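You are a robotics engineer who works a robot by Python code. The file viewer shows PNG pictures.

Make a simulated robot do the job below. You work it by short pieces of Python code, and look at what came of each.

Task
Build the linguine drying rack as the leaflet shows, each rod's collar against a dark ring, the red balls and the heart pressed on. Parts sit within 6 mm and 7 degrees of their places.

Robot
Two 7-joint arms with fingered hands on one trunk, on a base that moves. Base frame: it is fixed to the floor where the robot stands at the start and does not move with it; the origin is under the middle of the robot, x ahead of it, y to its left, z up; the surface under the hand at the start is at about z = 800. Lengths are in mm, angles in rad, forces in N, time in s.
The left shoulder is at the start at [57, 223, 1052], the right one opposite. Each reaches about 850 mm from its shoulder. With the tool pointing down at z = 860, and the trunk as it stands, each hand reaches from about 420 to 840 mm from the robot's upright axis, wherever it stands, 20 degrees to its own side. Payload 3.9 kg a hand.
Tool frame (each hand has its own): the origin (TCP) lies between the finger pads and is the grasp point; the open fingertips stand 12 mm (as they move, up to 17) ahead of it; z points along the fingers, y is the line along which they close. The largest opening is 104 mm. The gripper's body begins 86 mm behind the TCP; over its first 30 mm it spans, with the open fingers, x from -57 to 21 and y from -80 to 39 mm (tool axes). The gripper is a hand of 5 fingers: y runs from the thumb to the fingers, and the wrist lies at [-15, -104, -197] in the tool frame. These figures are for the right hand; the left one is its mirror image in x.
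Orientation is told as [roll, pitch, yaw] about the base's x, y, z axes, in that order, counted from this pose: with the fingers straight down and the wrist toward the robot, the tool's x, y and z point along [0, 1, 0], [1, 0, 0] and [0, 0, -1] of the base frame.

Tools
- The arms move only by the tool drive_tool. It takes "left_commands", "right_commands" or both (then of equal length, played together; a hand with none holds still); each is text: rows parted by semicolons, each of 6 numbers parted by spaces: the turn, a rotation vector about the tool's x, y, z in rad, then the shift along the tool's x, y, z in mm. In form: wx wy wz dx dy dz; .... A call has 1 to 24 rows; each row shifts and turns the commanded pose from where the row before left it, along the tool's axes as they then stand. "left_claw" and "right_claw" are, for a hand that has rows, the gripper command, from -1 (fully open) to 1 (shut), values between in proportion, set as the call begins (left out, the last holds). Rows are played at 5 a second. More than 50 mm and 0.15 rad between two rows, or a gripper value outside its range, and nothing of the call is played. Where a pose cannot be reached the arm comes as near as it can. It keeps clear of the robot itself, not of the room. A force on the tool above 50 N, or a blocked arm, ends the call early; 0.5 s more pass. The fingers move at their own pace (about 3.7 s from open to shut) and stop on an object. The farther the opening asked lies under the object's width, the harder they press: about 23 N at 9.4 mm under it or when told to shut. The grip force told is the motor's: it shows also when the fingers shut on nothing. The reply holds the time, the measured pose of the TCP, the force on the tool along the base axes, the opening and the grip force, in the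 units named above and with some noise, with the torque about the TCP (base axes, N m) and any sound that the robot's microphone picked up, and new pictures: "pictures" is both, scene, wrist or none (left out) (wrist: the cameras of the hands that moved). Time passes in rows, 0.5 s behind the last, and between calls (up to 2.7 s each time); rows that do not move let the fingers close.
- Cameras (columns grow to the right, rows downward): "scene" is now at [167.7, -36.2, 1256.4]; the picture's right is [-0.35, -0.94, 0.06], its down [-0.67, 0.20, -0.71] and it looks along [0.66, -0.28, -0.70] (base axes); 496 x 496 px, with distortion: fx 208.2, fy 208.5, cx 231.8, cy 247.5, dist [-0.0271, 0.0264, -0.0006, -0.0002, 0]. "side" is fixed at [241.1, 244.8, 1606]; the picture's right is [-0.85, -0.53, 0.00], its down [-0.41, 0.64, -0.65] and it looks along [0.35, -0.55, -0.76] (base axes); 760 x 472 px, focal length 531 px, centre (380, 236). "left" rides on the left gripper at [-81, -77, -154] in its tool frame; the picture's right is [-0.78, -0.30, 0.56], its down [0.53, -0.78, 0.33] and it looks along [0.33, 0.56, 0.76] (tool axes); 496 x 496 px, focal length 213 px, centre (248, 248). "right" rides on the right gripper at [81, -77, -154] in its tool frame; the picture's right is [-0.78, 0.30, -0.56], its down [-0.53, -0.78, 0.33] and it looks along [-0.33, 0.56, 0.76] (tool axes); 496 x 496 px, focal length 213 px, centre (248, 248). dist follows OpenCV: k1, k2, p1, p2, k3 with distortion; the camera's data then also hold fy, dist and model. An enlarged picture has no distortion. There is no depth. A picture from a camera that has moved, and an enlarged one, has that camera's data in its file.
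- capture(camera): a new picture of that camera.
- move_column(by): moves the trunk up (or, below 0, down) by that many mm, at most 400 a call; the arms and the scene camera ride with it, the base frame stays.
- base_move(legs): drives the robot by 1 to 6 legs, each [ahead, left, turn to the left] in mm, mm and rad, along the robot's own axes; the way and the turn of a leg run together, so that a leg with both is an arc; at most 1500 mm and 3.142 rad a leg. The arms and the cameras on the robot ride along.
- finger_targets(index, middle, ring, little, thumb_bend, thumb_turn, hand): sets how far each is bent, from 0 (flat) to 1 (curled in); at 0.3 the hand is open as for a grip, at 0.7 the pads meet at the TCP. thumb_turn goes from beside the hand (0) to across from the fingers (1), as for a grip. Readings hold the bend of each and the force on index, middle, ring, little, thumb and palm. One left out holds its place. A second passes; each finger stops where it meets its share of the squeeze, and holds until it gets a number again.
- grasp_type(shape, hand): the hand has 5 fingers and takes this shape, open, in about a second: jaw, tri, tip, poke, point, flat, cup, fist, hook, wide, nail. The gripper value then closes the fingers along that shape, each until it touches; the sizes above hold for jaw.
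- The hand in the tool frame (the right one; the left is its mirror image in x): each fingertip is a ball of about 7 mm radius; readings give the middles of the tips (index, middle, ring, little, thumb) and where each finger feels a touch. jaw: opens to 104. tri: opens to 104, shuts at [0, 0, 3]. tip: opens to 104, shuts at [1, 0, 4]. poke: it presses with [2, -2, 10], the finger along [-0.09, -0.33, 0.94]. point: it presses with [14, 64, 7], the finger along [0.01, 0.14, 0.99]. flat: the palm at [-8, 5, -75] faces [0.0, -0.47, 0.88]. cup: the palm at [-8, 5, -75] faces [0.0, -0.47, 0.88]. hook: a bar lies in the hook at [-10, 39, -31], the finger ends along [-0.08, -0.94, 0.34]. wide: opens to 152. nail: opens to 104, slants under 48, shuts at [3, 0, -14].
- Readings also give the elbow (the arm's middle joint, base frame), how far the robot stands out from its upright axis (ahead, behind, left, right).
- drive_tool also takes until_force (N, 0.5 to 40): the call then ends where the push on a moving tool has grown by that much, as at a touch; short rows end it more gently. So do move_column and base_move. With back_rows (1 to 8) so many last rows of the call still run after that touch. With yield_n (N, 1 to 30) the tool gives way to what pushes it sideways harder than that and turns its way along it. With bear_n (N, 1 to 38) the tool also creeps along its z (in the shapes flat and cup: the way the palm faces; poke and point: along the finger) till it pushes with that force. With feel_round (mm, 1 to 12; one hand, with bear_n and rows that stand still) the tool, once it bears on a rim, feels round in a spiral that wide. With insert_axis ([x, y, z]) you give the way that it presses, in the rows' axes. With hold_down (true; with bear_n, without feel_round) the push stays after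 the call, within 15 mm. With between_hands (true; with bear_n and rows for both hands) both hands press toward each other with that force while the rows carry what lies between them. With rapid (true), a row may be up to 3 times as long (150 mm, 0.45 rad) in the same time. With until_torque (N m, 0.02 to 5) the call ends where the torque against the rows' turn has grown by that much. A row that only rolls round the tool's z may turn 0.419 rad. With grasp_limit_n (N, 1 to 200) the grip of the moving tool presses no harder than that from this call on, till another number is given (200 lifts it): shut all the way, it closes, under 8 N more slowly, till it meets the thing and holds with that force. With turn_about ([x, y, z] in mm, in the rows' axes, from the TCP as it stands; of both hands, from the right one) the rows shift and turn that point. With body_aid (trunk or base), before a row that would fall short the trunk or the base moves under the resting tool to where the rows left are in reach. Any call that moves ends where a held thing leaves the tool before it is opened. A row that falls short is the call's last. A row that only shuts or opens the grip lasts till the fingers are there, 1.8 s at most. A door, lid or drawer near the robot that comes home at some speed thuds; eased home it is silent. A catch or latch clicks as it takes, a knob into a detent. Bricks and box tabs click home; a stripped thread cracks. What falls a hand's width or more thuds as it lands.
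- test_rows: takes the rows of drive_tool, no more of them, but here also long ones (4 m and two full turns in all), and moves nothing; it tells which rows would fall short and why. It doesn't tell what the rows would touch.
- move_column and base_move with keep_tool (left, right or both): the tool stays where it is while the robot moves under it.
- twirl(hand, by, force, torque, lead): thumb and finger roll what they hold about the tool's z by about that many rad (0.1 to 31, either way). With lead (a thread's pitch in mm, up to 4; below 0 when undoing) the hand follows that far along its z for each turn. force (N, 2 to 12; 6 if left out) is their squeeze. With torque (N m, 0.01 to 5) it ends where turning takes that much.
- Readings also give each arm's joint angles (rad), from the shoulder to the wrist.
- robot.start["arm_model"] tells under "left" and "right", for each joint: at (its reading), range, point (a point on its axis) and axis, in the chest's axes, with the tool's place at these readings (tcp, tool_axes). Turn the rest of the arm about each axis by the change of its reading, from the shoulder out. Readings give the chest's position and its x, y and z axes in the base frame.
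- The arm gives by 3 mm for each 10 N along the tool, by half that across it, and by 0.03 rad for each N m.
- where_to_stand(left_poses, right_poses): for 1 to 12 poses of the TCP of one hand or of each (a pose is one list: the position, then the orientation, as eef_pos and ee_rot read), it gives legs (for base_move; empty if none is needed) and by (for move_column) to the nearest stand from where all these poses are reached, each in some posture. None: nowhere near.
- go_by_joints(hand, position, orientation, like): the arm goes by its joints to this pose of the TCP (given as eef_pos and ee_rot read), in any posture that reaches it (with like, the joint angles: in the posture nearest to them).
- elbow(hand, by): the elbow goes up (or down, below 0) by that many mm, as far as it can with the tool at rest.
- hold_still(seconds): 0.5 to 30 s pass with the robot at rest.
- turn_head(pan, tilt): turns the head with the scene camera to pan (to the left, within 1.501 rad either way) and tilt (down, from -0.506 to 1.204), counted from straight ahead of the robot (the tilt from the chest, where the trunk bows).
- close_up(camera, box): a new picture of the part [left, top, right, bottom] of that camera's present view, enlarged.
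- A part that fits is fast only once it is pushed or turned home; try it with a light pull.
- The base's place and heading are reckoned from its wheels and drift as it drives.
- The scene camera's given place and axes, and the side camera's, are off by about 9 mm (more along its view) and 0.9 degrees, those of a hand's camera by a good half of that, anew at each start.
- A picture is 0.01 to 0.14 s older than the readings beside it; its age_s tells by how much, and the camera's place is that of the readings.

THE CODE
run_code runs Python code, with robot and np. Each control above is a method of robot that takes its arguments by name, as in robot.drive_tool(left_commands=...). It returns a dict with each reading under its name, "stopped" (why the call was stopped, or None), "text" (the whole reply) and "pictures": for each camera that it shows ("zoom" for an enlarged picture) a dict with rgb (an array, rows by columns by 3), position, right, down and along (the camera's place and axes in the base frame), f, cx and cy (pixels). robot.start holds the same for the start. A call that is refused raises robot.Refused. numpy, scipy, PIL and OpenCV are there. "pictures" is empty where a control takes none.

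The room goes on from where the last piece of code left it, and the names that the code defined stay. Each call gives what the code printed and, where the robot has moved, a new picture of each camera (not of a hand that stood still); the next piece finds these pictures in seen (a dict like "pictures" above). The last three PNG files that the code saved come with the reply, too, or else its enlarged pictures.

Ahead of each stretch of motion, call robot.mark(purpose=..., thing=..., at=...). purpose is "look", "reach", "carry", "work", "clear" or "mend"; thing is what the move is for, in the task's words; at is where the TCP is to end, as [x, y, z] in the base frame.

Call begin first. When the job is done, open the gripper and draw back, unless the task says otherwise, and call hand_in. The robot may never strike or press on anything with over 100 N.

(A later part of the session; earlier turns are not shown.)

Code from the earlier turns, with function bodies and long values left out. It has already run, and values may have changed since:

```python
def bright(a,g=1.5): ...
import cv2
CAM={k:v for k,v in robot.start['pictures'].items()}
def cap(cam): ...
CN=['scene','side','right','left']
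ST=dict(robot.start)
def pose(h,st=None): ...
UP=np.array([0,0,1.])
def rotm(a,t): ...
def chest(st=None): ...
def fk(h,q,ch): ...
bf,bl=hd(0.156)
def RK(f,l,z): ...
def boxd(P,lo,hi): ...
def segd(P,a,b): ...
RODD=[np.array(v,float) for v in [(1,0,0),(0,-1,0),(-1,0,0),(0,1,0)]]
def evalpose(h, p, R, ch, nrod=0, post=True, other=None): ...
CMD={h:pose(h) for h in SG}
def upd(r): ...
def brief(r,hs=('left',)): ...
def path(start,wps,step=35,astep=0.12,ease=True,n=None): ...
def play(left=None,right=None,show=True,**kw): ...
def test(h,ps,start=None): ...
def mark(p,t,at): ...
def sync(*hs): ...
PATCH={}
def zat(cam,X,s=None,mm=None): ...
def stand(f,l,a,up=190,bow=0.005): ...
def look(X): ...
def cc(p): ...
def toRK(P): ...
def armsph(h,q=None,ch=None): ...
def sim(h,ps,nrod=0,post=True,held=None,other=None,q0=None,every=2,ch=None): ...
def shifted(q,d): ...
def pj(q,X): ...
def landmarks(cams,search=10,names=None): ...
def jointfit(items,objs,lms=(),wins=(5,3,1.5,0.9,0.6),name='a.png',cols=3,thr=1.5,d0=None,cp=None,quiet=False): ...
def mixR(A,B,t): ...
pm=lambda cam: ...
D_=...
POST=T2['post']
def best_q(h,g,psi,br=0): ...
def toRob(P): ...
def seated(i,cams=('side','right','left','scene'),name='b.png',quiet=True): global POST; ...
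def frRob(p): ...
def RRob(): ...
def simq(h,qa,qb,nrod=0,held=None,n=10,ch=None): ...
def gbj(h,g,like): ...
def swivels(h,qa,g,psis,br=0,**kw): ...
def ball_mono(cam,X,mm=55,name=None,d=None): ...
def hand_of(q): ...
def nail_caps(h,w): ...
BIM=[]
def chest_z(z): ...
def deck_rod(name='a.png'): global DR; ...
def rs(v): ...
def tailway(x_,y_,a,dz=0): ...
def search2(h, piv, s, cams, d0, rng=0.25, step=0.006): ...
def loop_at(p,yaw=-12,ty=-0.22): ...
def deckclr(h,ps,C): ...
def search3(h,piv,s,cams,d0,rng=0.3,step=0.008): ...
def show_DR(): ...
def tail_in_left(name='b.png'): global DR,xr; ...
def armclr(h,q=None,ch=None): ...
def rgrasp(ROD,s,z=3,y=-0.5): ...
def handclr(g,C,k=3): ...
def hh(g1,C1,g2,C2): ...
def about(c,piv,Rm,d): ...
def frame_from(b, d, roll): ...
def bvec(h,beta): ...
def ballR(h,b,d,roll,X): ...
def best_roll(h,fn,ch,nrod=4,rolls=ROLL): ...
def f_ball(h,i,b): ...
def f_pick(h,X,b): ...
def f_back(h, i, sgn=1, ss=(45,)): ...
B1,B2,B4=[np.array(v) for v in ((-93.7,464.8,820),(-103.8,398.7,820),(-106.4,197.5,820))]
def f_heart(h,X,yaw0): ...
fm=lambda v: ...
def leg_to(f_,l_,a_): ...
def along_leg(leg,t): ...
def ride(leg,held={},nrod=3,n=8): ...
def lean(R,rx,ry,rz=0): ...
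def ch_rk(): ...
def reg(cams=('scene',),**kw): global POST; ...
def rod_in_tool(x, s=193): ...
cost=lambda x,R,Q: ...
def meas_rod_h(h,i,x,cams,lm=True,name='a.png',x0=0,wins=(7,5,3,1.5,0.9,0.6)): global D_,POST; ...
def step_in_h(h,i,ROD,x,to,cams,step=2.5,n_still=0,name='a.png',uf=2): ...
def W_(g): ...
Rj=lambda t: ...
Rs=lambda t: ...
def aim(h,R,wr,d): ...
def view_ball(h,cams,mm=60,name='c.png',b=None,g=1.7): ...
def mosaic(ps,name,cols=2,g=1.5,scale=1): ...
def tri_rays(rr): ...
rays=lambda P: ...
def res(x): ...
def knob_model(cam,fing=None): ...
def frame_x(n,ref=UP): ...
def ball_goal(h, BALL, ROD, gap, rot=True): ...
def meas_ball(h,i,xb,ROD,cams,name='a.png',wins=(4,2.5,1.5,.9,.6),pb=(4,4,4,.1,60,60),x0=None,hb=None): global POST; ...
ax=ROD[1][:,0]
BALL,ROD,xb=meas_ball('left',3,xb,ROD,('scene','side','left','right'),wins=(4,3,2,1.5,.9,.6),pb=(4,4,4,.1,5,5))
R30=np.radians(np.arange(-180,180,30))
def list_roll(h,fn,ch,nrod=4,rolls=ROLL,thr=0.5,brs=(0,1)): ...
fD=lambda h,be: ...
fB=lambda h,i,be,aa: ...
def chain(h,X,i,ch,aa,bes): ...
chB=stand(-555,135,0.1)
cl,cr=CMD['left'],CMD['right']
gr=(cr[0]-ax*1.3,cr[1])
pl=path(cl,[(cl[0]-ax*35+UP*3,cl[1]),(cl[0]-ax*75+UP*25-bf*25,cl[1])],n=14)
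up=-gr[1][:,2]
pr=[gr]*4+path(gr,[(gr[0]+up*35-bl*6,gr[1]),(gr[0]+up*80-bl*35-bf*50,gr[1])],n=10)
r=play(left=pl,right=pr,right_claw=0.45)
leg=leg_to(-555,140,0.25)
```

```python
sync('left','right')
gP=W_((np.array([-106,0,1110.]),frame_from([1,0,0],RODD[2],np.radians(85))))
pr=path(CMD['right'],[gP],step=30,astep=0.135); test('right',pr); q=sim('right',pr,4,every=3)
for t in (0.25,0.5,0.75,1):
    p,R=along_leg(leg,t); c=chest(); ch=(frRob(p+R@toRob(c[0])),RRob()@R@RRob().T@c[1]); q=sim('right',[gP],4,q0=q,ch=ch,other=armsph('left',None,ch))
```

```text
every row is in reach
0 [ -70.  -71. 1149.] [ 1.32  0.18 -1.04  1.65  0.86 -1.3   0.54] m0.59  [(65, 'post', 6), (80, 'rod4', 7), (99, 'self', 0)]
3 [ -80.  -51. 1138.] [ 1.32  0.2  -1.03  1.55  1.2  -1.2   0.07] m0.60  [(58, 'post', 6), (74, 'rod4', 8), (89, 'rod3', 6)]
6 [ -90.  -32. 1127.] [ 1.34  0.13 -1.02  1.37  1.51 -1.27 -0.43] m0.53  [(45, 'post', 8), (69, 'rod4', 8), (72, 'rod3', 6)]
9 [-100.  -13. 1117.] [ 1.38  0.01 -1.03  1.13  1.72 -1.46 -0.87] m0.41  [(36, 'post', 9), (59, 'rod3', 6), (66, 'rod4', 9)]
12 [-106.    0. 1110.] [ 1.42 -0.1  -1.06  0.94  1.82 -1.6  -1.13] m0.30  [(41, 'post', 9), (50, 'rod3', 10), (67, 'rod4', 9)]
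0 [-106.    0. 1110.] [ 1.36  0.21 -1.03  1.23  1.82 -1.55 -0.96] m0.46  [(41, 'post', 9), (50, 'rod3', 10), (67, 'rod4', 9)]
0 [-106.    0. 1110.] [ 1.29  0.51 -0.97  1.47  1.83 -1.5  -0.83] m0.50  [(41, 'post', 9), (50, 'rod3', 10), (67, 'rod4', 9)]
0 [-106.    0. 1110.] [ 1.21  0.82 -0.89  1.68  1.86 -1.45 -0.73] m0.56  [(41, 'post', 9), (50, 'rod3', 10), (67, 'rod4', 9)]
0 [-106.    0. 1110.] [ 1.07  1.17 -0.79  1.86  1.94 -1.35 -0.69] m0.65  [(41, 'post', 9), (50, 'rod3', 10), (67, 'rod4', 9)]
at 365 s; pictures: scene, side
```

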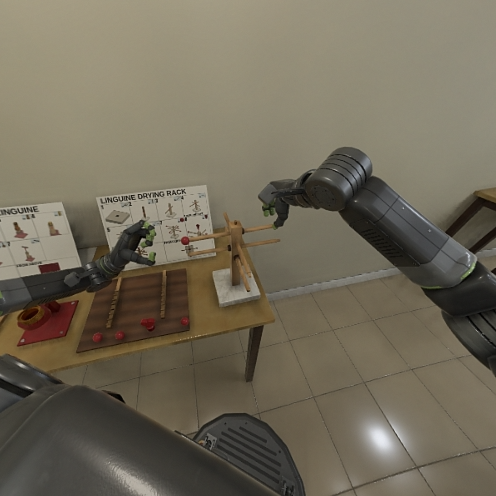

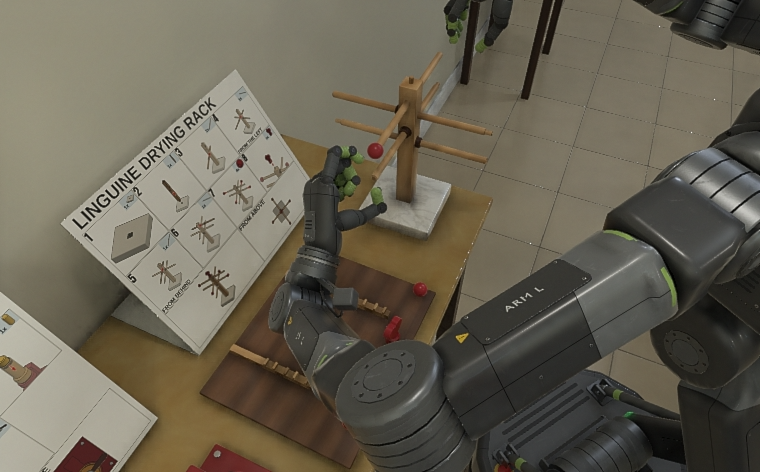

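```python
mark('reach','rod',RK(-100,0,1042))
r=play(right=pr)
mark('reach','red ball',RK(*B1))
r=upd(robot.base_move(legs=[[float(v) for v in leg]],keep_tool='right')); brief(r,('right',)); sync('left','right'); print(r['robot x, y, heading'],toRK(pose('left')[0]),toRK(pose('right')[0]))
r=look(RK(-60,120,980))
for c_ in CN: cap(c_)
PN=[n for n in PATCH if n[0]=='p' and n!='pHole']
reg(names=PN,search=35); print(toRK(pose('right')[0]),toRK(frRob([0,0,0])))
```

```text
t 367.8 stopped: None {"right joints allow a turn about the tool's z of": [3.316, -0.524]}
  right pos [ 506.  -463.4 1110.2] rpy [-0.002 -0.086  1.736] err [ 0.1 -0.3  0.2] [-0.001 -0.002  0.003] F [-0.8, -1.1, 0.6] T [0.03, 0.02, 0.01] w 26.9 gf 0.1 ff [0.1, 0.0, 0.0, 0.0, 0.1, 0.0]
    q [1.457, -0.082, -1.134, 0.953, 1.89, -1.564, -1.136] elbow [271.5, -707.1, 1220.0] chest [26.7, -384.3, 1250.1]
t 375.4 stopped: None {}
  right pos [ 503.9 -463.7 1112.1] rpy [-0.004 -0.088  1.738] err [-2.  -0.6  2.1] [ 0.001 -0.004  0.005] F [0.5, -0.4, 0.7] T [0.0, 0.01, 0.0] w 26.9 gf 0.1 ff [0.0, 0.1, 0.0, 0.0, 0.0, 0.0]
    q [1.138, 1.194, -0.873, 1.888, 1.967, -1.314, -0.684] elbow [373.3, -818.1, 1205.1] chest [12.5, -406.0, 1250.8]
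[43.1, -394.4, 0.409] [-281.123  590.938 1092.8  ] [-108.079   -0.291 1112.1  ]
shift [ 0.889 -3.869 -6.991] [('scene', 'pA', 0.1), ('scene', 'pB', 0.2), ('scene', 'pD', 0.3), ('scene', 'pE', 0.2), ('scene', 'pF', 0.2), ('scene', 'pG', 0.2), ('scene', 'pH', 0.4)]
[-108.271    2.799 1112.2  ] [-552.89   142.654    0.   ]
at 377 s; pictures: scene, right, left, side, 3746_zoom.png, 3747_zoom.png, 3748_zoom.png
```

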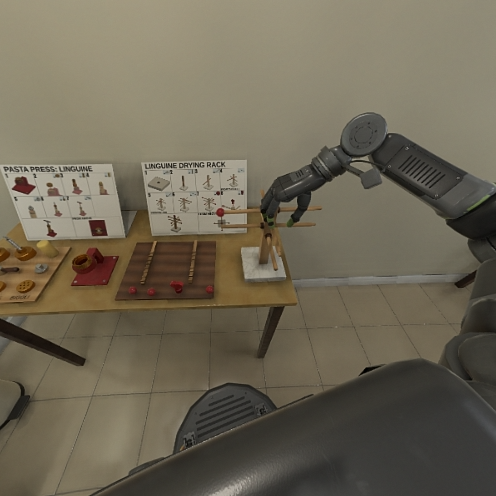

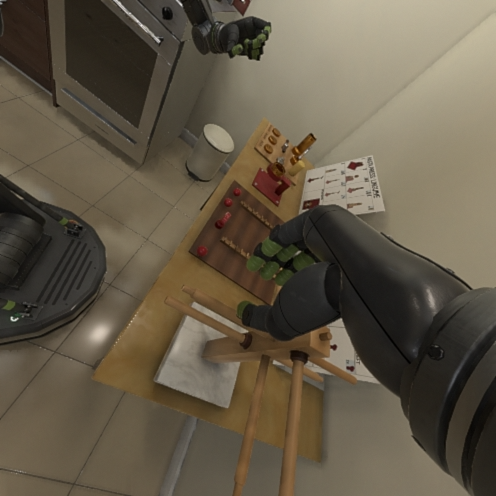

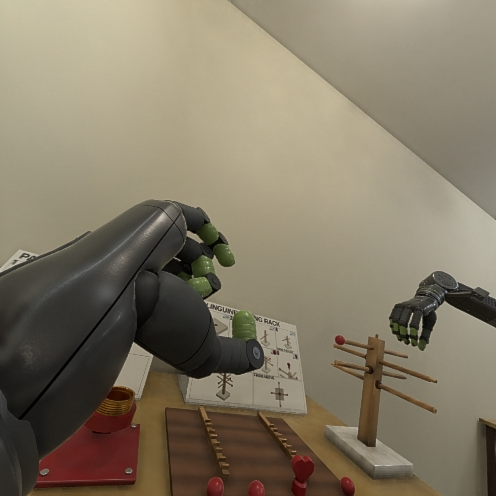

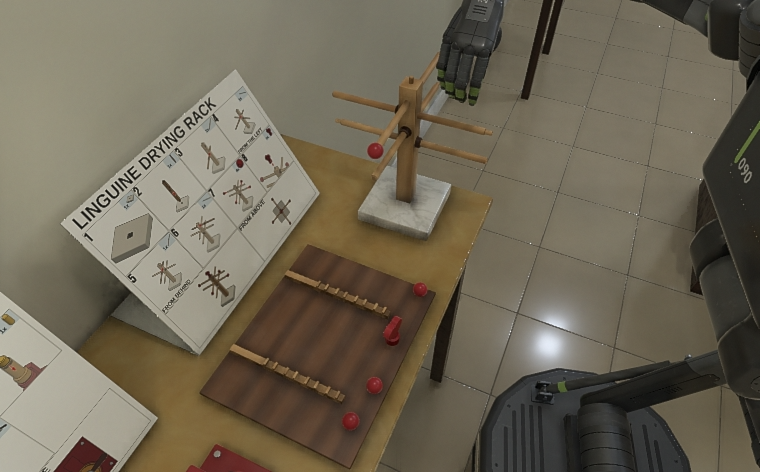

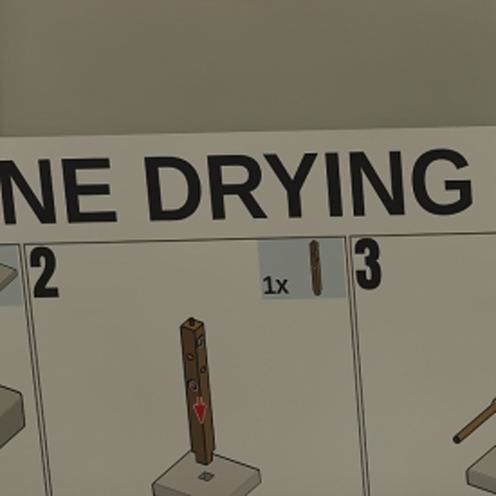

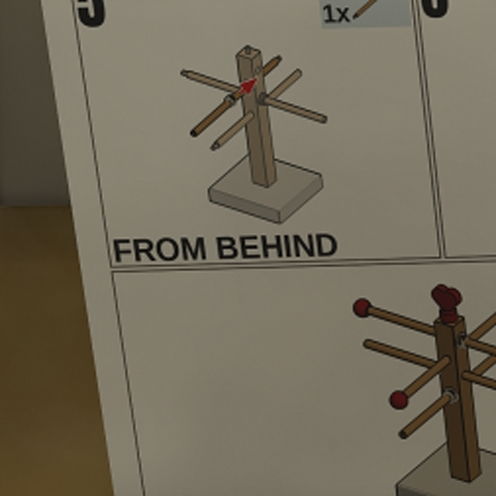

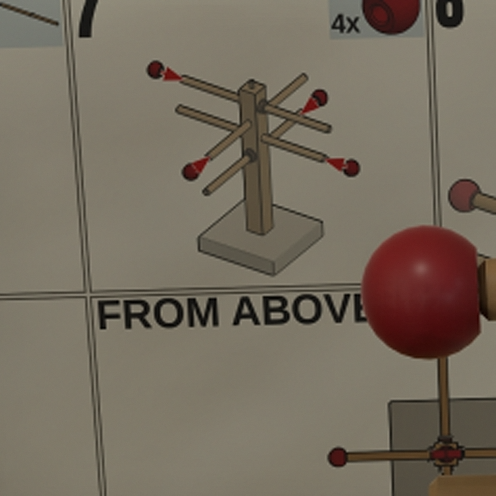

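```python
def locate_ball(X,cams=('scene','side'),name='b.png',useD=True):
    rr=[]
    for c_ in cams:
        Y,o,n=ball_mono(c_,X,name=name,d=D_[c_] if useD else None); rr.append((o,(Y-o)/np.linalg.norm(Y-o)))
    return tri_rays(rr)
def fit_post(cams=('scene','side'),name=None):
    global POST
    its=[(zat(c_,POST[0]+UP*160,mm=330),{'post':pm}) for c_ in cams]
    T,D=jointfit(its,{'post':POST+((3,3,.5,2,2,8),)},landmarks(cams,names=PN),d0=D_,name=name); D_.update(D); POST=T['post']; print('post',toRK(POST[0]))
fit_post(('scene','side','left'))
BIM.clear(); BW={}
for n,X in (('b1',B1),('b2',B2),('b4',B4)):
    BW[n],e=locate_ball(RK(*X)); print(n,toRK(BW[n]),e)
chN=ch_rk()
print('pick'); list_roll('left',f_pick('left',B1,bvec('left',0.4)),chN,thr=1.0,rolls=R30,brs=(0,)); print('D'); list_roll('left',fB('left',2,0.4,(185,150)),chN,thr=0.9,rolls=R30,brs=(0,))
```

```text
post [ 0.19  0.05  0.16  1.05 -0.72  1.4 ] sd [0.39 0.44 0.31 1.27 0.96 3.28]
{'left': [1.7, 0.4, 0.8, 5.4, -5.6, -2.7], 'scene': [2.6, -0.1, -0.5, -0.2, -2.3, -1.3], 'side': [-0.3, 1.4, -0.5, 1.5, 0.5, 0.1]}
post [ -0.24   -0.72  829.532]
b1 [-96.066 464.989 818.126] [0.21, 0.21]
b2 [-106.013  398.741  818.393] [0.17, 0.17]
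b4 [-107.175  197.608  818.846] [0.02, 0.02]
pick
-60 cam [-23 343 911] wr [-97 347 998] y [0.5 0.9 0. ] | b0 1.5 psi [  6 126] [ 1.   0.2 -1.3  1.   0.3 -1.7  1.5]
-30 cam [-93 324 911] wr [-156  364  998] y [0.9 0.5 0. ] | b0 1.1 psi [ 12 126] [ 0.9  0.4 -1.4  1.4  0.3 -1.5  1.2]
0 cam [-164  343  911] wr [-198  409  998] y [1. 0. 0.] | b0 1.5 psi [ 12 126] [ 0.8  0.6 -1.3  1.5  0.2 -1.1  0.7]
30 cam [-215  394  911] wr [-212  468  998] y [ 0.9 -0.5  0. ] | b0 1.5 psi [  6 126] [ 0.7  0.7 -1.   1.5  0.5 -0.8 -0. ]
60 cam [-235  464  911] wr [-194  527  998] y [ 0.5 -0.9  0. ] | b0 1.5 psi [ -6 126] [ 0.6  0.6 -0.8  1.4  1.2 -0.8 -1.1]
90 cam [-216  535  911] wr [-150  569  998] y [ 0. -1.  0.] | b0 1.5 psi [-30 114] [ 0.6  0.4 -0.5  1.1  1.3 -1.3 -1.9]
120 cam [-165  587  911] wr [-90 583 998] y [-0.5 -0.9  0. ] | b0 1.2 psi [ -6 114] [ 1.   0.4 -0.8  0.6  1.6 -1.5 -2.5]
D
90 cam [-276   70  918] wr [-363  104  984] y [ 0. -1.  0.] | b0 1.0 psi [42 96] [ 0.9 -0.  -1.9  1.7 -1.2 -1.1  0.1]
120 cam [-276  122  969] wr [-363  118 1043] y [ 0.  -0.9 -0.5] | b0 1.1 psi [ 36 108] [ 1.   0.  -1.8  1.9 -0.6 -1.  -0.6]
150 cam [-276  141 1039] wr [-363  101 1102] y [ 0.  -0.5 -0.9] | b0 0.9 psi [ 36 108] [ 1.1 -0.  -1.7  2.  -0.1 -1.2 -1.3]
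at 377 s; pictures: b.png
```

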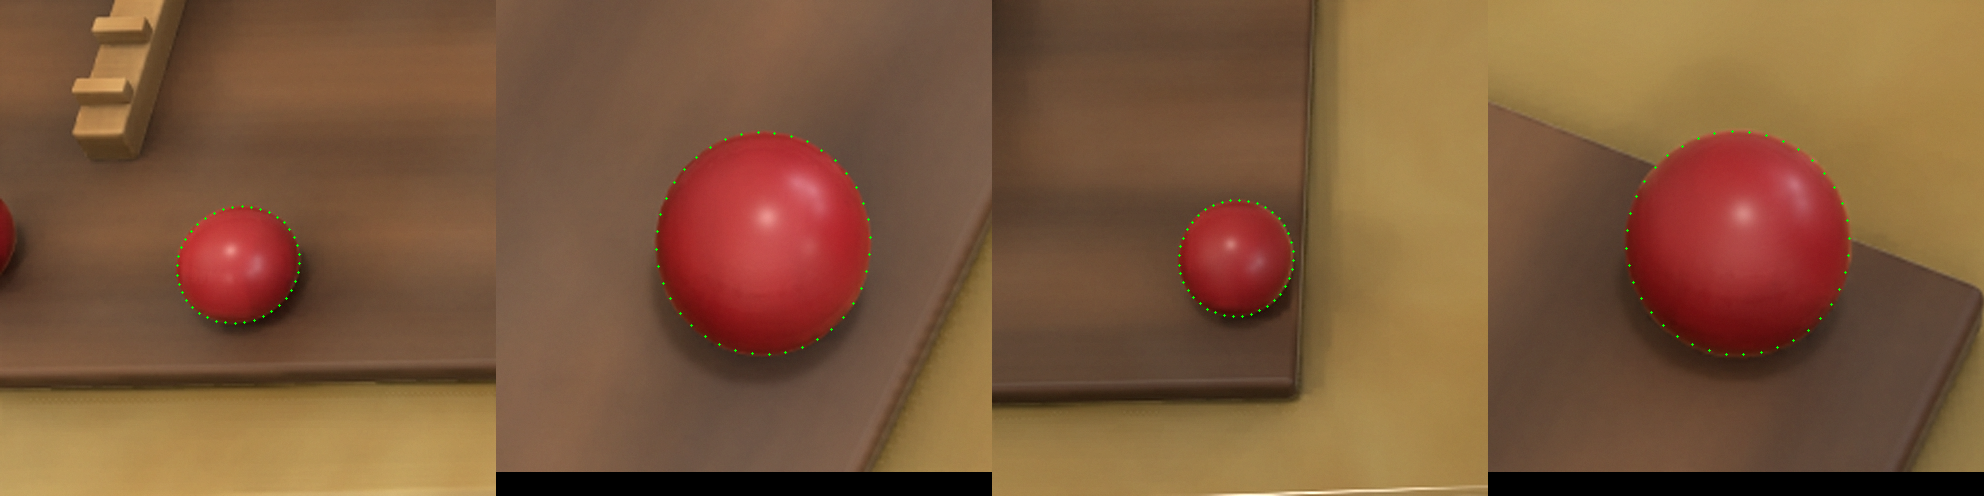

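```python
def drawbox(q,lo,hi,I=None,col=(0,255,0)):
    Q=shifted(cc(q),D_[q['cam']]); I=bright(q['rgb'],1.4).copy() if I is None else I
    V=np.array([[(lo,hi)[(k>>j)&1][j] for j in range(3)] for k in range(8)],float); U=pj(Q,np.array([RK(*v) for v in V]))
    for a in range(8):
        for j in range(3):
            if not (a>>j)&1: cv2.line(I,tuple(int(v) for v in U[a]),tuple(int(v) for v in U[a|1<<j]),col,1)
    return I
CR=[((-55,432,808),(130,446,826)),((-55,258,808),(130,272,826))]
ims=[]
for c_ in ('scene','side','left'):
    for b in CR:
        ims.append(drawbox(zat(c_,RK(-60,b[0][1]+7,815),mm=150),*b))
mosaic(ims[0::2]+ims[1::2],'c.png',cols=3,g=1)
```

```text
at 377 s; pictures: c.png
```

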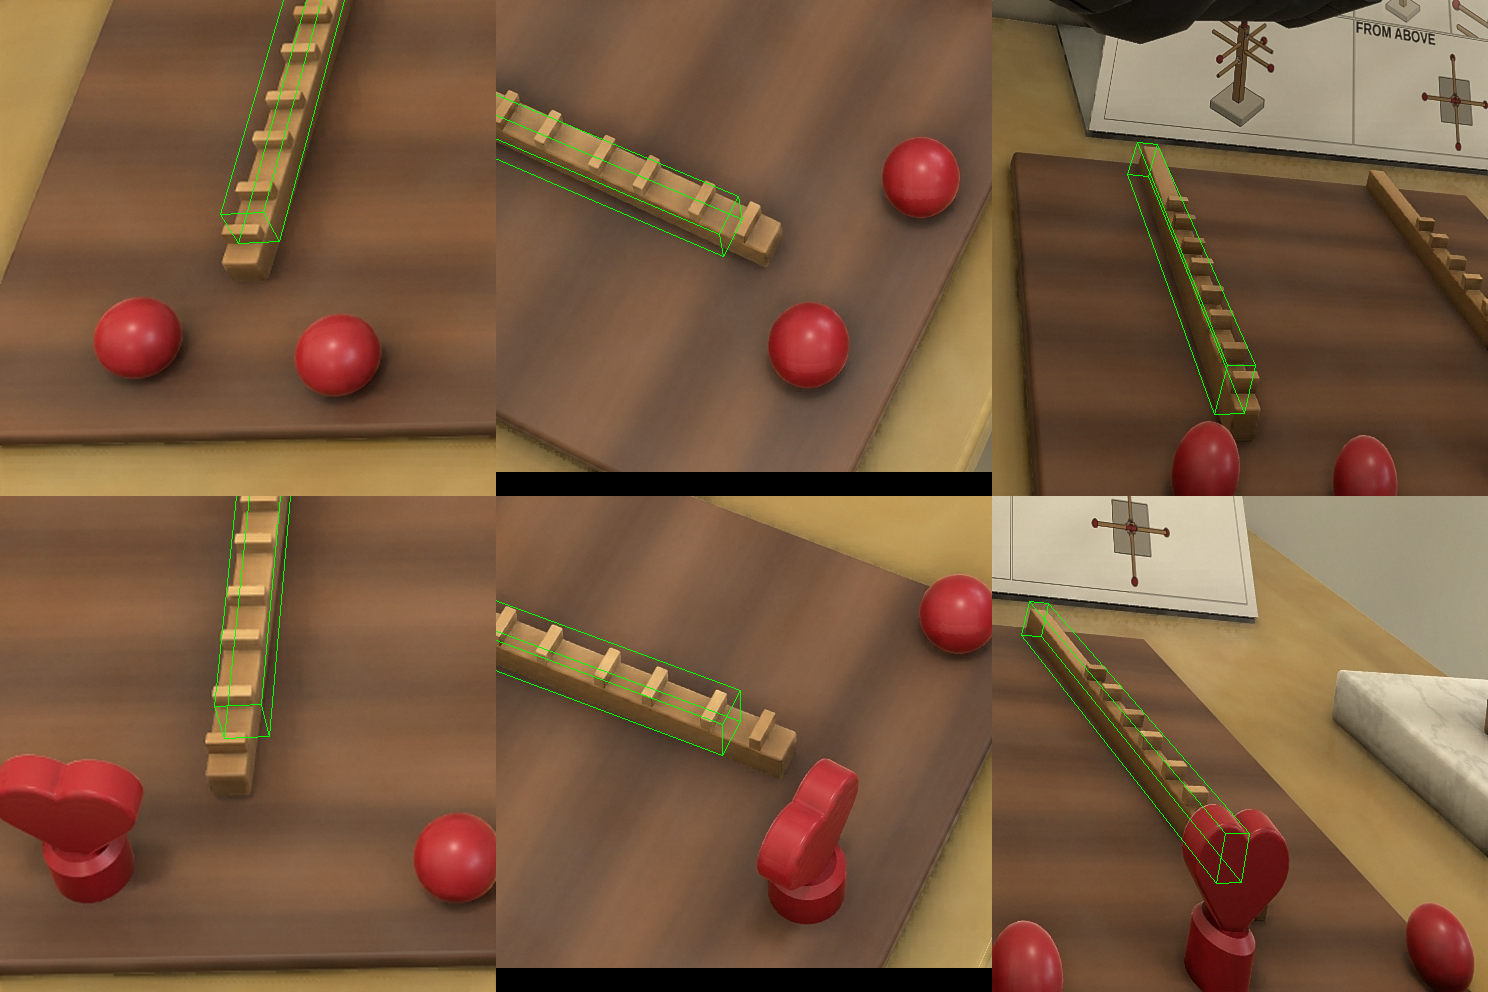

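```python
CR=[((-71,427,808),(130,446,826)),((-79,259,808),(130,276,826))]
BK={n:toRK(v) for n,v in BW.items()}
def trayclr(g,C,skip=()):
    P=g[0]+C[:,:3]@g[1].T
    D={'cr1':boxd(P,*CR[0]),'cr2':boxd(P,*CR[1]),'tray':boxd(P,(-128,186,800),(130,520,808)),'table':boxd(P,(-168,-105,760),(378,1400,800)),'heart':np.minimum(boxd(P,(-107,284,823),(-88,329,863)),boxd(P,(-110,294,808),(-85,319,825))),'base':boxd(P,(-74,-74,800),(74,74,831)),'valve':boxd(P,(-60,560,800),(140,760,880)),'rod1':segd(P,np.array([-148,0,980.]),np.array([0,0,980.]))-6}
    for n,X in BK.items(): D[n]=np.linalg.norm(P-X,axis=1)-13
    return sorted([(int(round((v-C[:,3]).min())),k) for k,v in D.items() if k not in skip])[:4]
for ro in (-30,-15,0,15,30,45,60,75):
    print(ro,trayclr(ballR('left',bvec('left',0.4),-UP,np.radians(ro),BK['b1']),nail_caps('left',36),('b1',)))
print('b4 right')
for ro in (-75,-60,-45,-30,0):
    print(ro,trayclr(ballR('right',bvec('right',0.4),-UP,np.radians(ro),BK['b4']),nail_caps('right',36),('b4',)))
print('b2 right')
for be in (0.4,0.9,1.0):
  for ro in (-120,-105,-90,-75,-60,-45):
    g=ballR('right',bvec('right',be),-UP,np.radians(ro),BK['b2']); print(be,ro,trayclr(g,nail_caps('right',36),('b2','b1')),'%.1f'%evalpose('right',*g,chN,4)[0][0].max())
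print('b4 right 1.0')
for ro in (-120,-105,-90,-75,-60,-45):
    g=ballR('right',bvec('right',1.0),-UP,np.radians(ro),BK['b4']); print(ro,trayclr(g,nail_caps('right',36),('b4','b1')),'%.1f'%evalpose('right',*g,chN,4)[0][0].max())
```

```text
-30 [(6, 'tray'), (14, 'table'), (24, 'cr1'), (26, 'b2')]
-15 [(6, 'tray'), (13, 'cr1'), (14, 'table'), (37, 'b2')]
0 [(3, 'cr1'), (6, 'tray'), (14, 'table'), (45, 'b2')]
15 [(-5, 'cr1'), (6, 'tray'), (14, 'table'), (43, 'b2')]
30 [(-7, 'cr1'), (6, 'tray'), (14, 'table'), (36, 'b2')]
45 [(-5, 'cr1'), (6, 'tray'), (14, 'table'), (24, 'b2')]
60 [(3, 'cr1'), (6, 'tray'), (14, 'b2'), (14, 'table')]
75 [(6, 'b2'), (6, 'tray'), (12, 'cr1'), (14, 'table')]
b4 right
-75 [(7, 'tray'), (15, 'table'), (21, 'cr2'), (22, 'heart')]
-60 [(7, 'tray'), (15, 'cr2'), (15, 'table'), (20, 'heart')]
-45 [(7, 'tray'), (15, 'cr2'), (15, 'table'), (24, 'heart')]
-30 [(7, 'tray'), (15, 'table'), (21, 'cr2'), (32, 'heart')]
0 [(7, 'tray'), (15, 'table'), (39, 'cr2'), (41, 'heart')]
b2 right
0.4 -120 [(6, 'tray'), (8, 'heart'), (14, 'table'), (21, 'cr1')] 1.4
0.4 -105 [(6, 'tray'), (8, 'heart'), (14, 'table'), (24, 'cr1')] 1.5
0.4 -90 [(6, 'tray'), (13, 'heart'), (14, 'table'), (23, 'cr1')] 1.4
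0.4 -75 [(6, 'tray'), (14, 'table'), (20, 'heart'), (22, 'cr1')] 1.4
0.4 -60 [(6, 'tray'), (12, 'cr1'), (14, 'table'), (31, 'heart')] 1.4
0.4 -45 [(2, 'cr1'), (6, 'tray'), (14, 'table'), (33, 'heart')] 1.1
0.9 -120 [(1, 'heart'), (5, 'tray'), (13, 'table'), (41, 'cr1')] 1.0
0.9 -105 [(5, 'tray'), (10, 'heart'), (13, 'table'), (37, 'cr1')] 1.4
0.9 -90 [(5, 'tray'), (13, 'table'), (15, 'heart'), (31, 'cr1')] 1.3
0.9 -75 [(5, 'tray'), (13, 'table'), (24, 'cr1'), (25, 'heart')] 1.3
0.9 -60 [(5, 'tray'), (13, 'table'), (16, 'cr1'), (38, 'heart')] 0.7
0.9 -45 [(4, 'cr1'), (5, 'tray'), (13, 'table'), (48, 'heart')] -0.4
1.0 -120 [(1, 'heart'), (5, 'tray'), (13, 'table'), (42, 'cr1')] 0.9
1.0 -105 [(5, 'tray'), (10, 'heart'), (13, 'table'), (37, 'cr1')] 1.4
1.0 -90 [(5, 'tray'), (13, 'table'), (16, 'heart'), (31, 'cr1')] 1.4
1.0 -75 [(5, 'tray'), (13, 'table'), (24, 'cr1'), (26, 'heart')] 1.3
1.0 -60 [(5, 'tray'), (13, 'table'), (16, 'cr1'), (39, 'heart')] 0.5
1.0 -45 [(5, 'cr1'), (5, 'tray'), (13, 'table'), (49, 'heart')] -1.0
b4 right 1.0
-120 [(6, 'tray'), (7, 'rod1'), (13, 'table'), (52, 'cr2')] 0.1
-105 [(6, 'tray'), (13, 'table'), (45, 'heart'), (45, 'rod1')] 1.1
-90 [(6, 'tray'), (13, 'table'), (35, 'heart'), (37, 'cr2')] 1.4
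-75 [(6, 'tray'), (13, 'table'), (25, 'cr2'), (26, 'heart')] 1.3
-60 [(6, 'tray'), (13, 'table'), (14, 'heart'), (15, 'cr2')] 1.1
-45 [(6, 'tray'), (7, 'cr2'), (11, 'heart'), (13, 'table')] 0.9
at 377 s; pictures: none, as the robot has not moved
```

```python
BE=0.4; gB=W_(ballR('left',bvec('left',BE),-UP,np.radians(-15),BK['b1'])); gU=(gB[0]+UP*50,gB[1])
swivels('left',ST['left_joint angles'],gU,(20,40,60,80,100),br=0,nrod=4)
qb=best_q('left',gU,60,0); simq('left',np.array(ST['left_joint angles']),qb,4)
```

```text
20 [ 0.43  0.16 -0.44  1.59 -0.26 -1.45  0.28] m0.56 [(-11, 'tray', 10), (-4, 'valve', 9), (23, 'table', 10)]
40 [ 0.57  0.36 -0.73  1.59 -0.05 -1.49  0.53] m0.52 [(-25, 'tray', 10), (0, 'valve', 13), (9, 'table', 10)]
60 [ 0.78  0.5  -1.08  1.59  0.16 -1.48  0.79] m0.53 [(-25, 'tray', 6), (2, 'table', 10), (10, 'valve', 13)]
80 [ 1.04  0.58 -1.47  1.59  0.37 -1.41  1.04] m0.60 [(-25, 'tray', 8), (0, 'table', 10), (26, 'valve', 13)]
100 [ 1.33  0.55 -1.87  1.59  0.55 -1.29  1.28] m0.69 [(-24, 'tray', 9), (-3, 'table', 8), (45, 'valve', 13)]
0.0 [-289.  594. 1094.] [(99, 'self', 0), (269, 'table', 19), (272, 'valve', 9)]
0.1 [-239.  582. 1043.] [(99, 'self', 0), (204, 'valve', 9), (221, 'table', 9)]
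0.2 [-196.  569.  990.] [(99, 'self', 0), (142, 'valve', 9), (160, 'tray', 8)]
0.3 [-159.  553.  941.] [(89, 'valve', 8), (98, 'tray', 10), (99, 'self', 0)]
0.4 [-131.  537.  896.] [(45, 'tray', 10), (50, 'valve', 8), (76, 'table', 9)]
0.5 [-110.  521.  860.] [(6, 'tray', 10), (25, 'valve', 12), (41, 'table', 10)]
0.6 [-96. 506. 834.] [(-18, 'tray', 10), (16, 'table', 10), (17, 'valve', 12)]
0.7 [-88. 494. 820.] [(-23, 'tray', 10), (4, 'table', 10), (10, 'valve', 13)]
0.8 [-86. 485. 820.] [(-25, 'tray', 6), (4, 'table', 10), (17, 'valve', 13)]
0.9 [-89. 479. 833.] [(-15, 'tray', 10), (19, 'table', 10), (30, 'valve', 13)]
1.0 [-98. 472. 860.] [(10, 'tray', 6), (45, 'table', 6), (53, 'valve', 9)]
at 377 s; pictures: none, as the robot has not moved
```

```python
qa=np.array(ST['left_joint angles'])
gM=(RK(-125,490,1020),gB[1]@rotm([1,0,0],-0.75))
swivels('left',qa,gM,(20,40,60,80,100),br=0,nrod=4)
qm=best_q('left',gM,70,0); simq('left',qa,qm,4,n=5)
pl=path(gM,[gU],step=30,astep=0.12); sim('left',pl,4,q0=qm,every=3)
```

```text
20 [ 0.09  0.29 -0.23  2.18 -0.29 -0.9   0.13] m0.33 [(129, 'tray', 10), (144, 'valve', 9), (149, 'heart', 10)]
40 [ 0.2   0.57 -0.46  2.18 -0.37 -1.01  0.5 ] m0.33 [(102, 'tray', 10), (122, 'valve', 9), (135, 'table', 10)]
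60 [ 0.43  0.82 -0.79  2.18 -0.39 -1.13  0.84] m0.33 [(82, 'tray', 10), (104, 'valve', 9), (113, 'table', 10)]
80 [ 0.84  0.97 -1.3   2.18 -0.37 -1.25  1.17] m0.33 [(71, 'tray', 10), (96, 'valve', 9), (97, 'table', 10)]
100 [ 1.36  0.96 -1.91  2.18 -0.32 -1.35  1.48] m0.33 [(57, 'tray', 8), (85, 'table', 10), (100, 'valve', 9)]
0.0 [-289.  594. 1094.] [(99, 'self', 0), (269, 'table', 19), (272, 'valve', 9)]
0.2 [-227.  526. 1012.] [(99, 'self', 0), (176, 'tray', 9), (177, 'valve', 9)]
0.4 [-185.  480.  949.] [(99, 'self', 0), (106, 'tray', 8), (121, 'valve', 9)]
0.6 [-151.  464.  924.] [(77, 'tray', 10), (99, 'self', 0), (100, 'valve', 9)]
0.8 [-126.  473.  951.] [(96, 'tray', 10), (99, 'self', 0), (108, 'valve', 8)]
1.0 [-125.  491. 1021.] [(99, 'self', 0), (154, 'valve', 10), (165, 'tray', 10)]
0 [-123.  489. 1008.] [ 0.62  0.87 -1.02  2.16 -0.34 -1.22  0.97] m0.35  [(99, 'self', 0), (145, 'valve', 10), (152, 'tray', 10)]
3 [-110.  480.  933.] [ 0.68  0.69 -1.04  1.94 -0.08 -1.39  0.85] m0.57  [(80, 'tray', 10), (89, 'valve', 8), (99, 'self', 0)]
6 [-99. 472. 866.] [ 0.74  0.51 -1.03  1.63  0.12 -1.48  0.77] m0.53  [(17, 'tray', 6), (52, 'table', 6), (55, 'valve', 9)]
7 [-98. 472. 859.] [ 0.75  0.49 -1.03  1.59  0.14 -1.48  0.76] m0.52  [(9, 'tray', 6), (44, 'table', 6), (53, 'valve', 13)]
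at 377 s; pictures: none, as the robot has not moved
```

```python
qm2=qa+0.78*(best_q('left',gM,55,0)-qa); gM2=fk('left',qm2,chest())[:2]; print(qm2.round(2),toRK(gM2[0]))
gU=(gB[0]+UP*40,gB[1])
swivels('left',qa,gM2,(30,45,60,75,90),br=0,nrod=4)
sim('left',path(gM2,[gU],step=30,astep=0.13),4,q0=qm2,every=3)
mark('reach','red ball',gB[0])
r=gbj('left',gM2,qm2)
pl=path(CMD['left'],[gU],step=30,astep=0.135); ok=test('left',pl); sim('left',pl,4,every=4)
```

```text
[ 0.28  0.89 -0.67  2.04 -0.16 -0.56  0.91] [-121.082  464.314  958.642]
30 [ 0.03  0.43 -0.15  2.04  0.39 -0.63 -0.09] m0.48 [(104, 'tray', 10), (116, 'valve', 8), (139, 'table', 10)]
45 [ 0.08  0.64 -0.33  2.04  0.19 -0.56  0.31] m0.48 [(103, 'tray', 10), (116, 'valve', 8), (138, 'table', 10)]
60 [ 0.21  0.83 -0.56  2.04 -0.06 -0.54  0.75] m0.48 [(92, 'tray', 10), (111, 'valve', 9), (125, 'table', 10)]
75 [ 0.44  0.99 -0.9   2.04 -0.3  -0.59  1.18] m0.48 [(78, 'tray', 10), (104, 'valve', 9), (106, 'table', 10)]
90 [ 0.83  1.08 -1.39  2.04 -0.47 -0.67  1.54] m0.48 [(65, 'tray', 8), (87, 'table', 10), (98, 'valve', 9)]
0 [-120.  465.  951.] [ 0.31  0.88 -0.71  2.03 -0.13 -0.63  0.88] m0.48  [(96, 'tray', 10), (99, 'self', 0), (110, 'valve', 8)]
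3 [-110.  468.  907.] [ 0.49  0.72 -0.84  1.94  0.   -1.07  0.76] m0.58  [(54, 'tray', 10), (78, 'valve', 8), (89, 'table', 10)]
6 [-101.  471.  863.] [ 0.62  0.51 -0.9   1.69  0.04 -1.39  0.69] m0.61  [(13, 'tray', 10), (48, 'table', 10), (56, 'valve', 9)]
8 [-98. 472. 849.] [ 0.66  0.44 -0.91  1.57  0.05 -1.47  0.68] m0.54  [(0, 'tray', 6), (34, 'table', 6), (49, 'valve', 13)]
t 379.9 stopped: None {}
  left pos [420.1 -12.  960.7] rpy [ 0.189 -0.674 -0.044] err [ 0.1 -2.2  2.1] [-0.001 -0.003 -0.002] F [-0.4, 0.8, -0.1] T [0.03, -0.03, 0.01] w 39.8 gf 0.2 ff [0.0, 0.0, 0.1, 0.0, 0.0, 0.0]
    q [0.241, 0.888, -0.634, 2.054, -0.143, -0.552, 0.881] elbow [-73.1, 67.8, 1044.2] chest [15.4, -407.0, 1249.5]
every row is in reach
0 [-120.  465.  951.] [ 0.29  0.87 -0.67  2.04 -0.11 -0.63  0.85] m0.47  [(96, 'tray', 10), (99, 'self', 0), (110, 'valve', 8)]
4 [-107.  469.  892.] [ 0.51  0.64 -0.83  1.88  0.02 -1.2   0.7 ] m0.63  [(41, 'tray', 10), (70, 'valve', 9), (76, 'table', 10)]
8 [-98. 472. 849.] [ 0.64  0.43 -0.89  1.59  0.03 -1.47  0.66] m0.53  [(0, 'tray', 6), (34, 'table', 6), (49, 'valve', 13)]
at 380 s; pictures: scene, left, side
```

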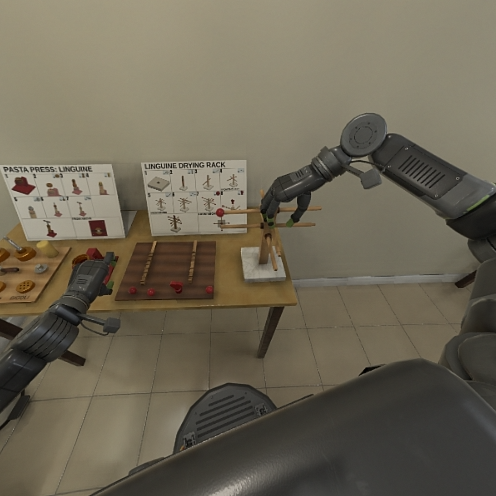

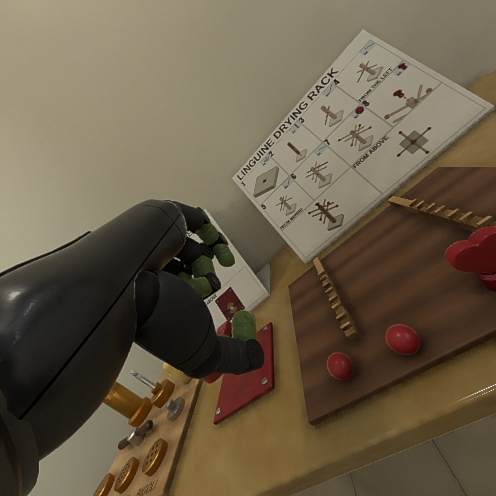

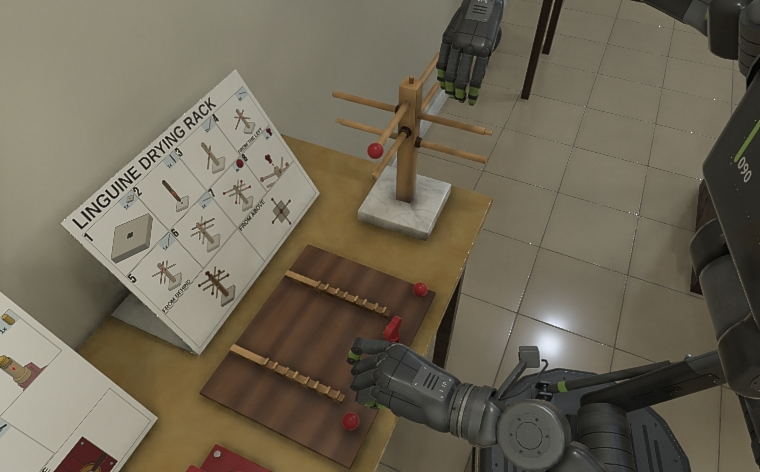

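```python
RB=12.85
gU=(gB[0]+UP*28,gB[1]); pl=path(CMD['left'],[(gB[0]+UP*60+bf*-3,mixR(CMD['left'][1],gB[1],0.85)),gU],step=28,astep=0.135)
r=play(left=pl,left_claw=0.33); print(r['left_fingertips'])
def ball_rel(h,X,others=('scene','side')):
    for c_ in CN: cap(c_)
    BIM.clear(); Y,o,n=ball_mono(h,X,name='b.png'); H=hand_of(CAM[h]); y=(Y-H[0])@H[1]; d=(Y-o)/np.linalg.norm(Y-o); Yz=o+d*((X[2]-o[2])/d[2])
    print('ball in tool: by size',y.round(1),n,'by height',((Yz-H[0])@H[1]).round(1),'by fixed cameras',((X-H[0])@H[1]).round(1))
    mosaic([BIM[-1]]+[bright(zat(c_,(X+H[0])/2,mm=110)['rgb'],1.4) for c_ in others],'b.png',cols=3,g=1); return y
y=ball_rel('left',BW['b1'])
```

```text
t 383.0 stopped: None {"left joints allow a turn about the tool's z of": [2.269, -1.92]}
  left pos [441.3   1.2 837.1] rpy [ 0.403 -0.002  0.419] err [-0.5  0.3  0.3] [ 0.004 -0.001  0.002] F [0.9, 0.0, -0.6] T [-0.02, -0.01, 0.0] w 35.3 gf 0.0 ff [0.0, 0.0, 0.0, 0.1, 0.0, 0.0]
    q [0.625, 0.433, -0.895, 1.569, 0.019, -1.447, 0.675] elbow [82.1, 1.1, 1013.1] chest [15.2, -406.3, 1249.0]
[[-2.2, 23.6, -13.9], [8.4, -3.6, -47.1], [25.1, -7.1, -55.3], [37.0, -8.1, -61.1], [0.0, -25.6, -15.5]]
ball in tool: by size [-13.1   0.6  13. ] 81 by height [-11.7   2.1  16.3] by fixed cameras [-14.2   0.3  15.3]
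at 383 s; pictures: scene, left, side, b.png
```

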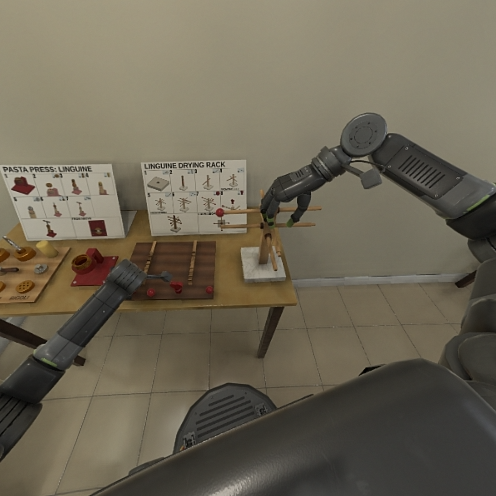

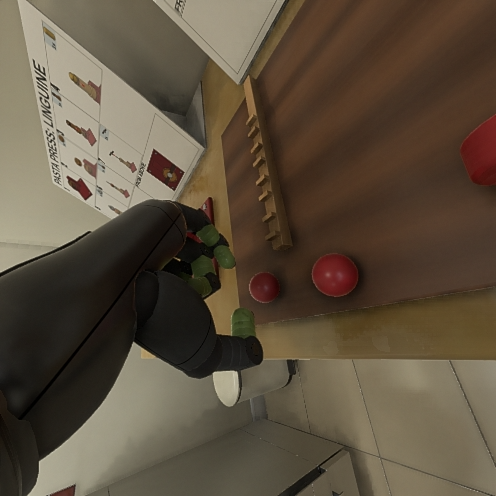

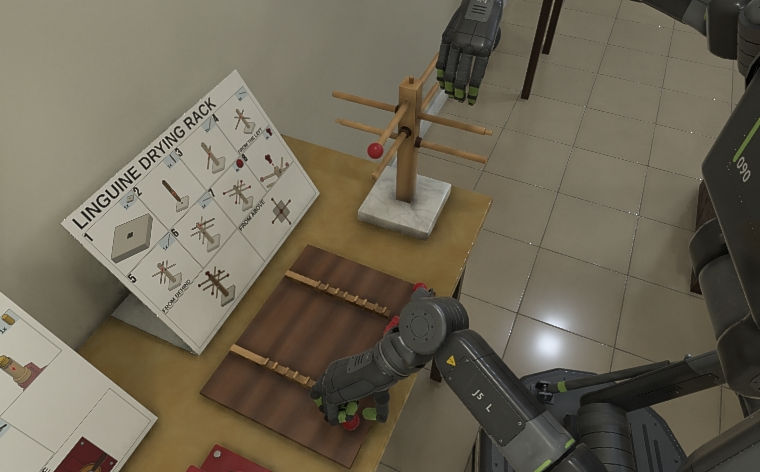

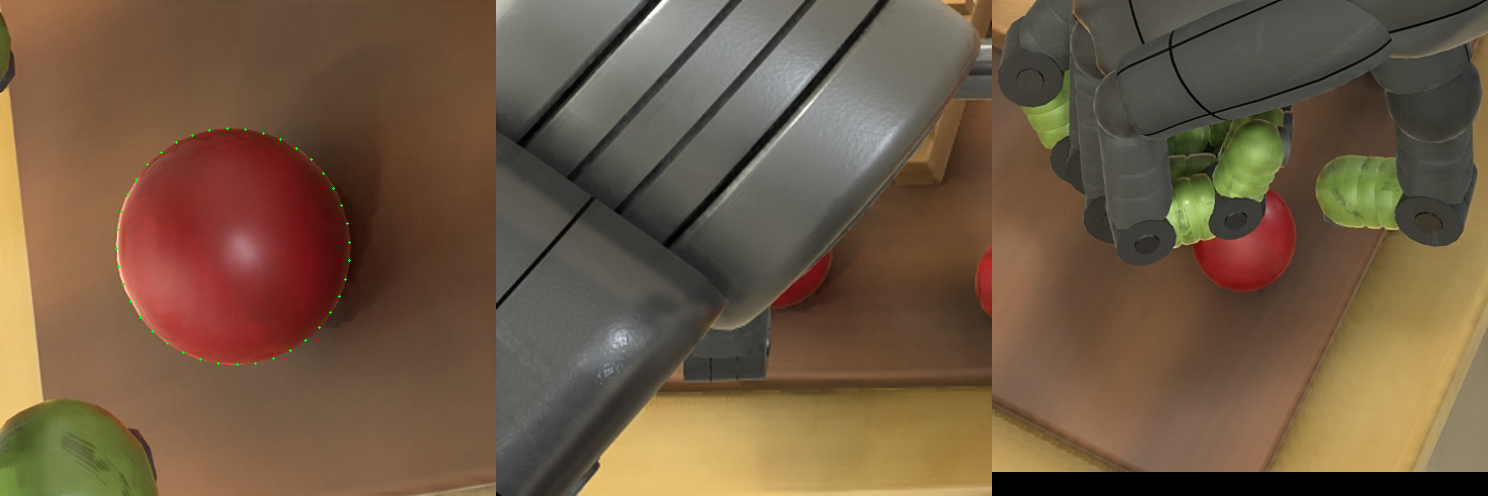

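```python
c=CMD['left']; g=(c[0]+c[1]@(np.array([-13.1,0.7,14.0])-[-2.5,-0.5,-11.5]),c[1])
r=play(left=path(c,[g],step=7),until_force=4); print(r['left_fingertips'])
y=ball_rel('left',BW['b1'])
```

```text
t 384.6 stopped: None {"left joints allow a turn about the tool's z of": [2.094, -1.745]}
  left pos [442.5   1.1 810.1] rpy [ 0.403 -0.002  0.419] err [-0.4 -0.4  0.9] [ 0.004 -0.001  0.002] F [-0.1, -0.8, 0.8] T [0.02, 0.02, -0.01] w 35.3 gf 0.1 ff [0.1, 0.1, 0.0, 0.0, 0.0, 0.1]
    q [0.6, 0.414, -0.908, 1.499, -0.014, -1.377, 0.7] elbow [84.4, -5.5, 1002.0] chest [15.2, -406.3, 1249.0]
[[-2.2, 23.6, -13.9], [8.4, -3.6, -47.1], [25.1, -7.1, -55.3], [37.0, -8.1, -61.1], [0.0, -25.6, -15.5]]
ball in tool: by size [ -1.5   1.  -10.4] 67 by height [ -1.5   0.9 -10.4] by fixed cameras [ -3.4  -0.8 -11.2]
at 385 s; pictures: scene, left, side, b.png
```

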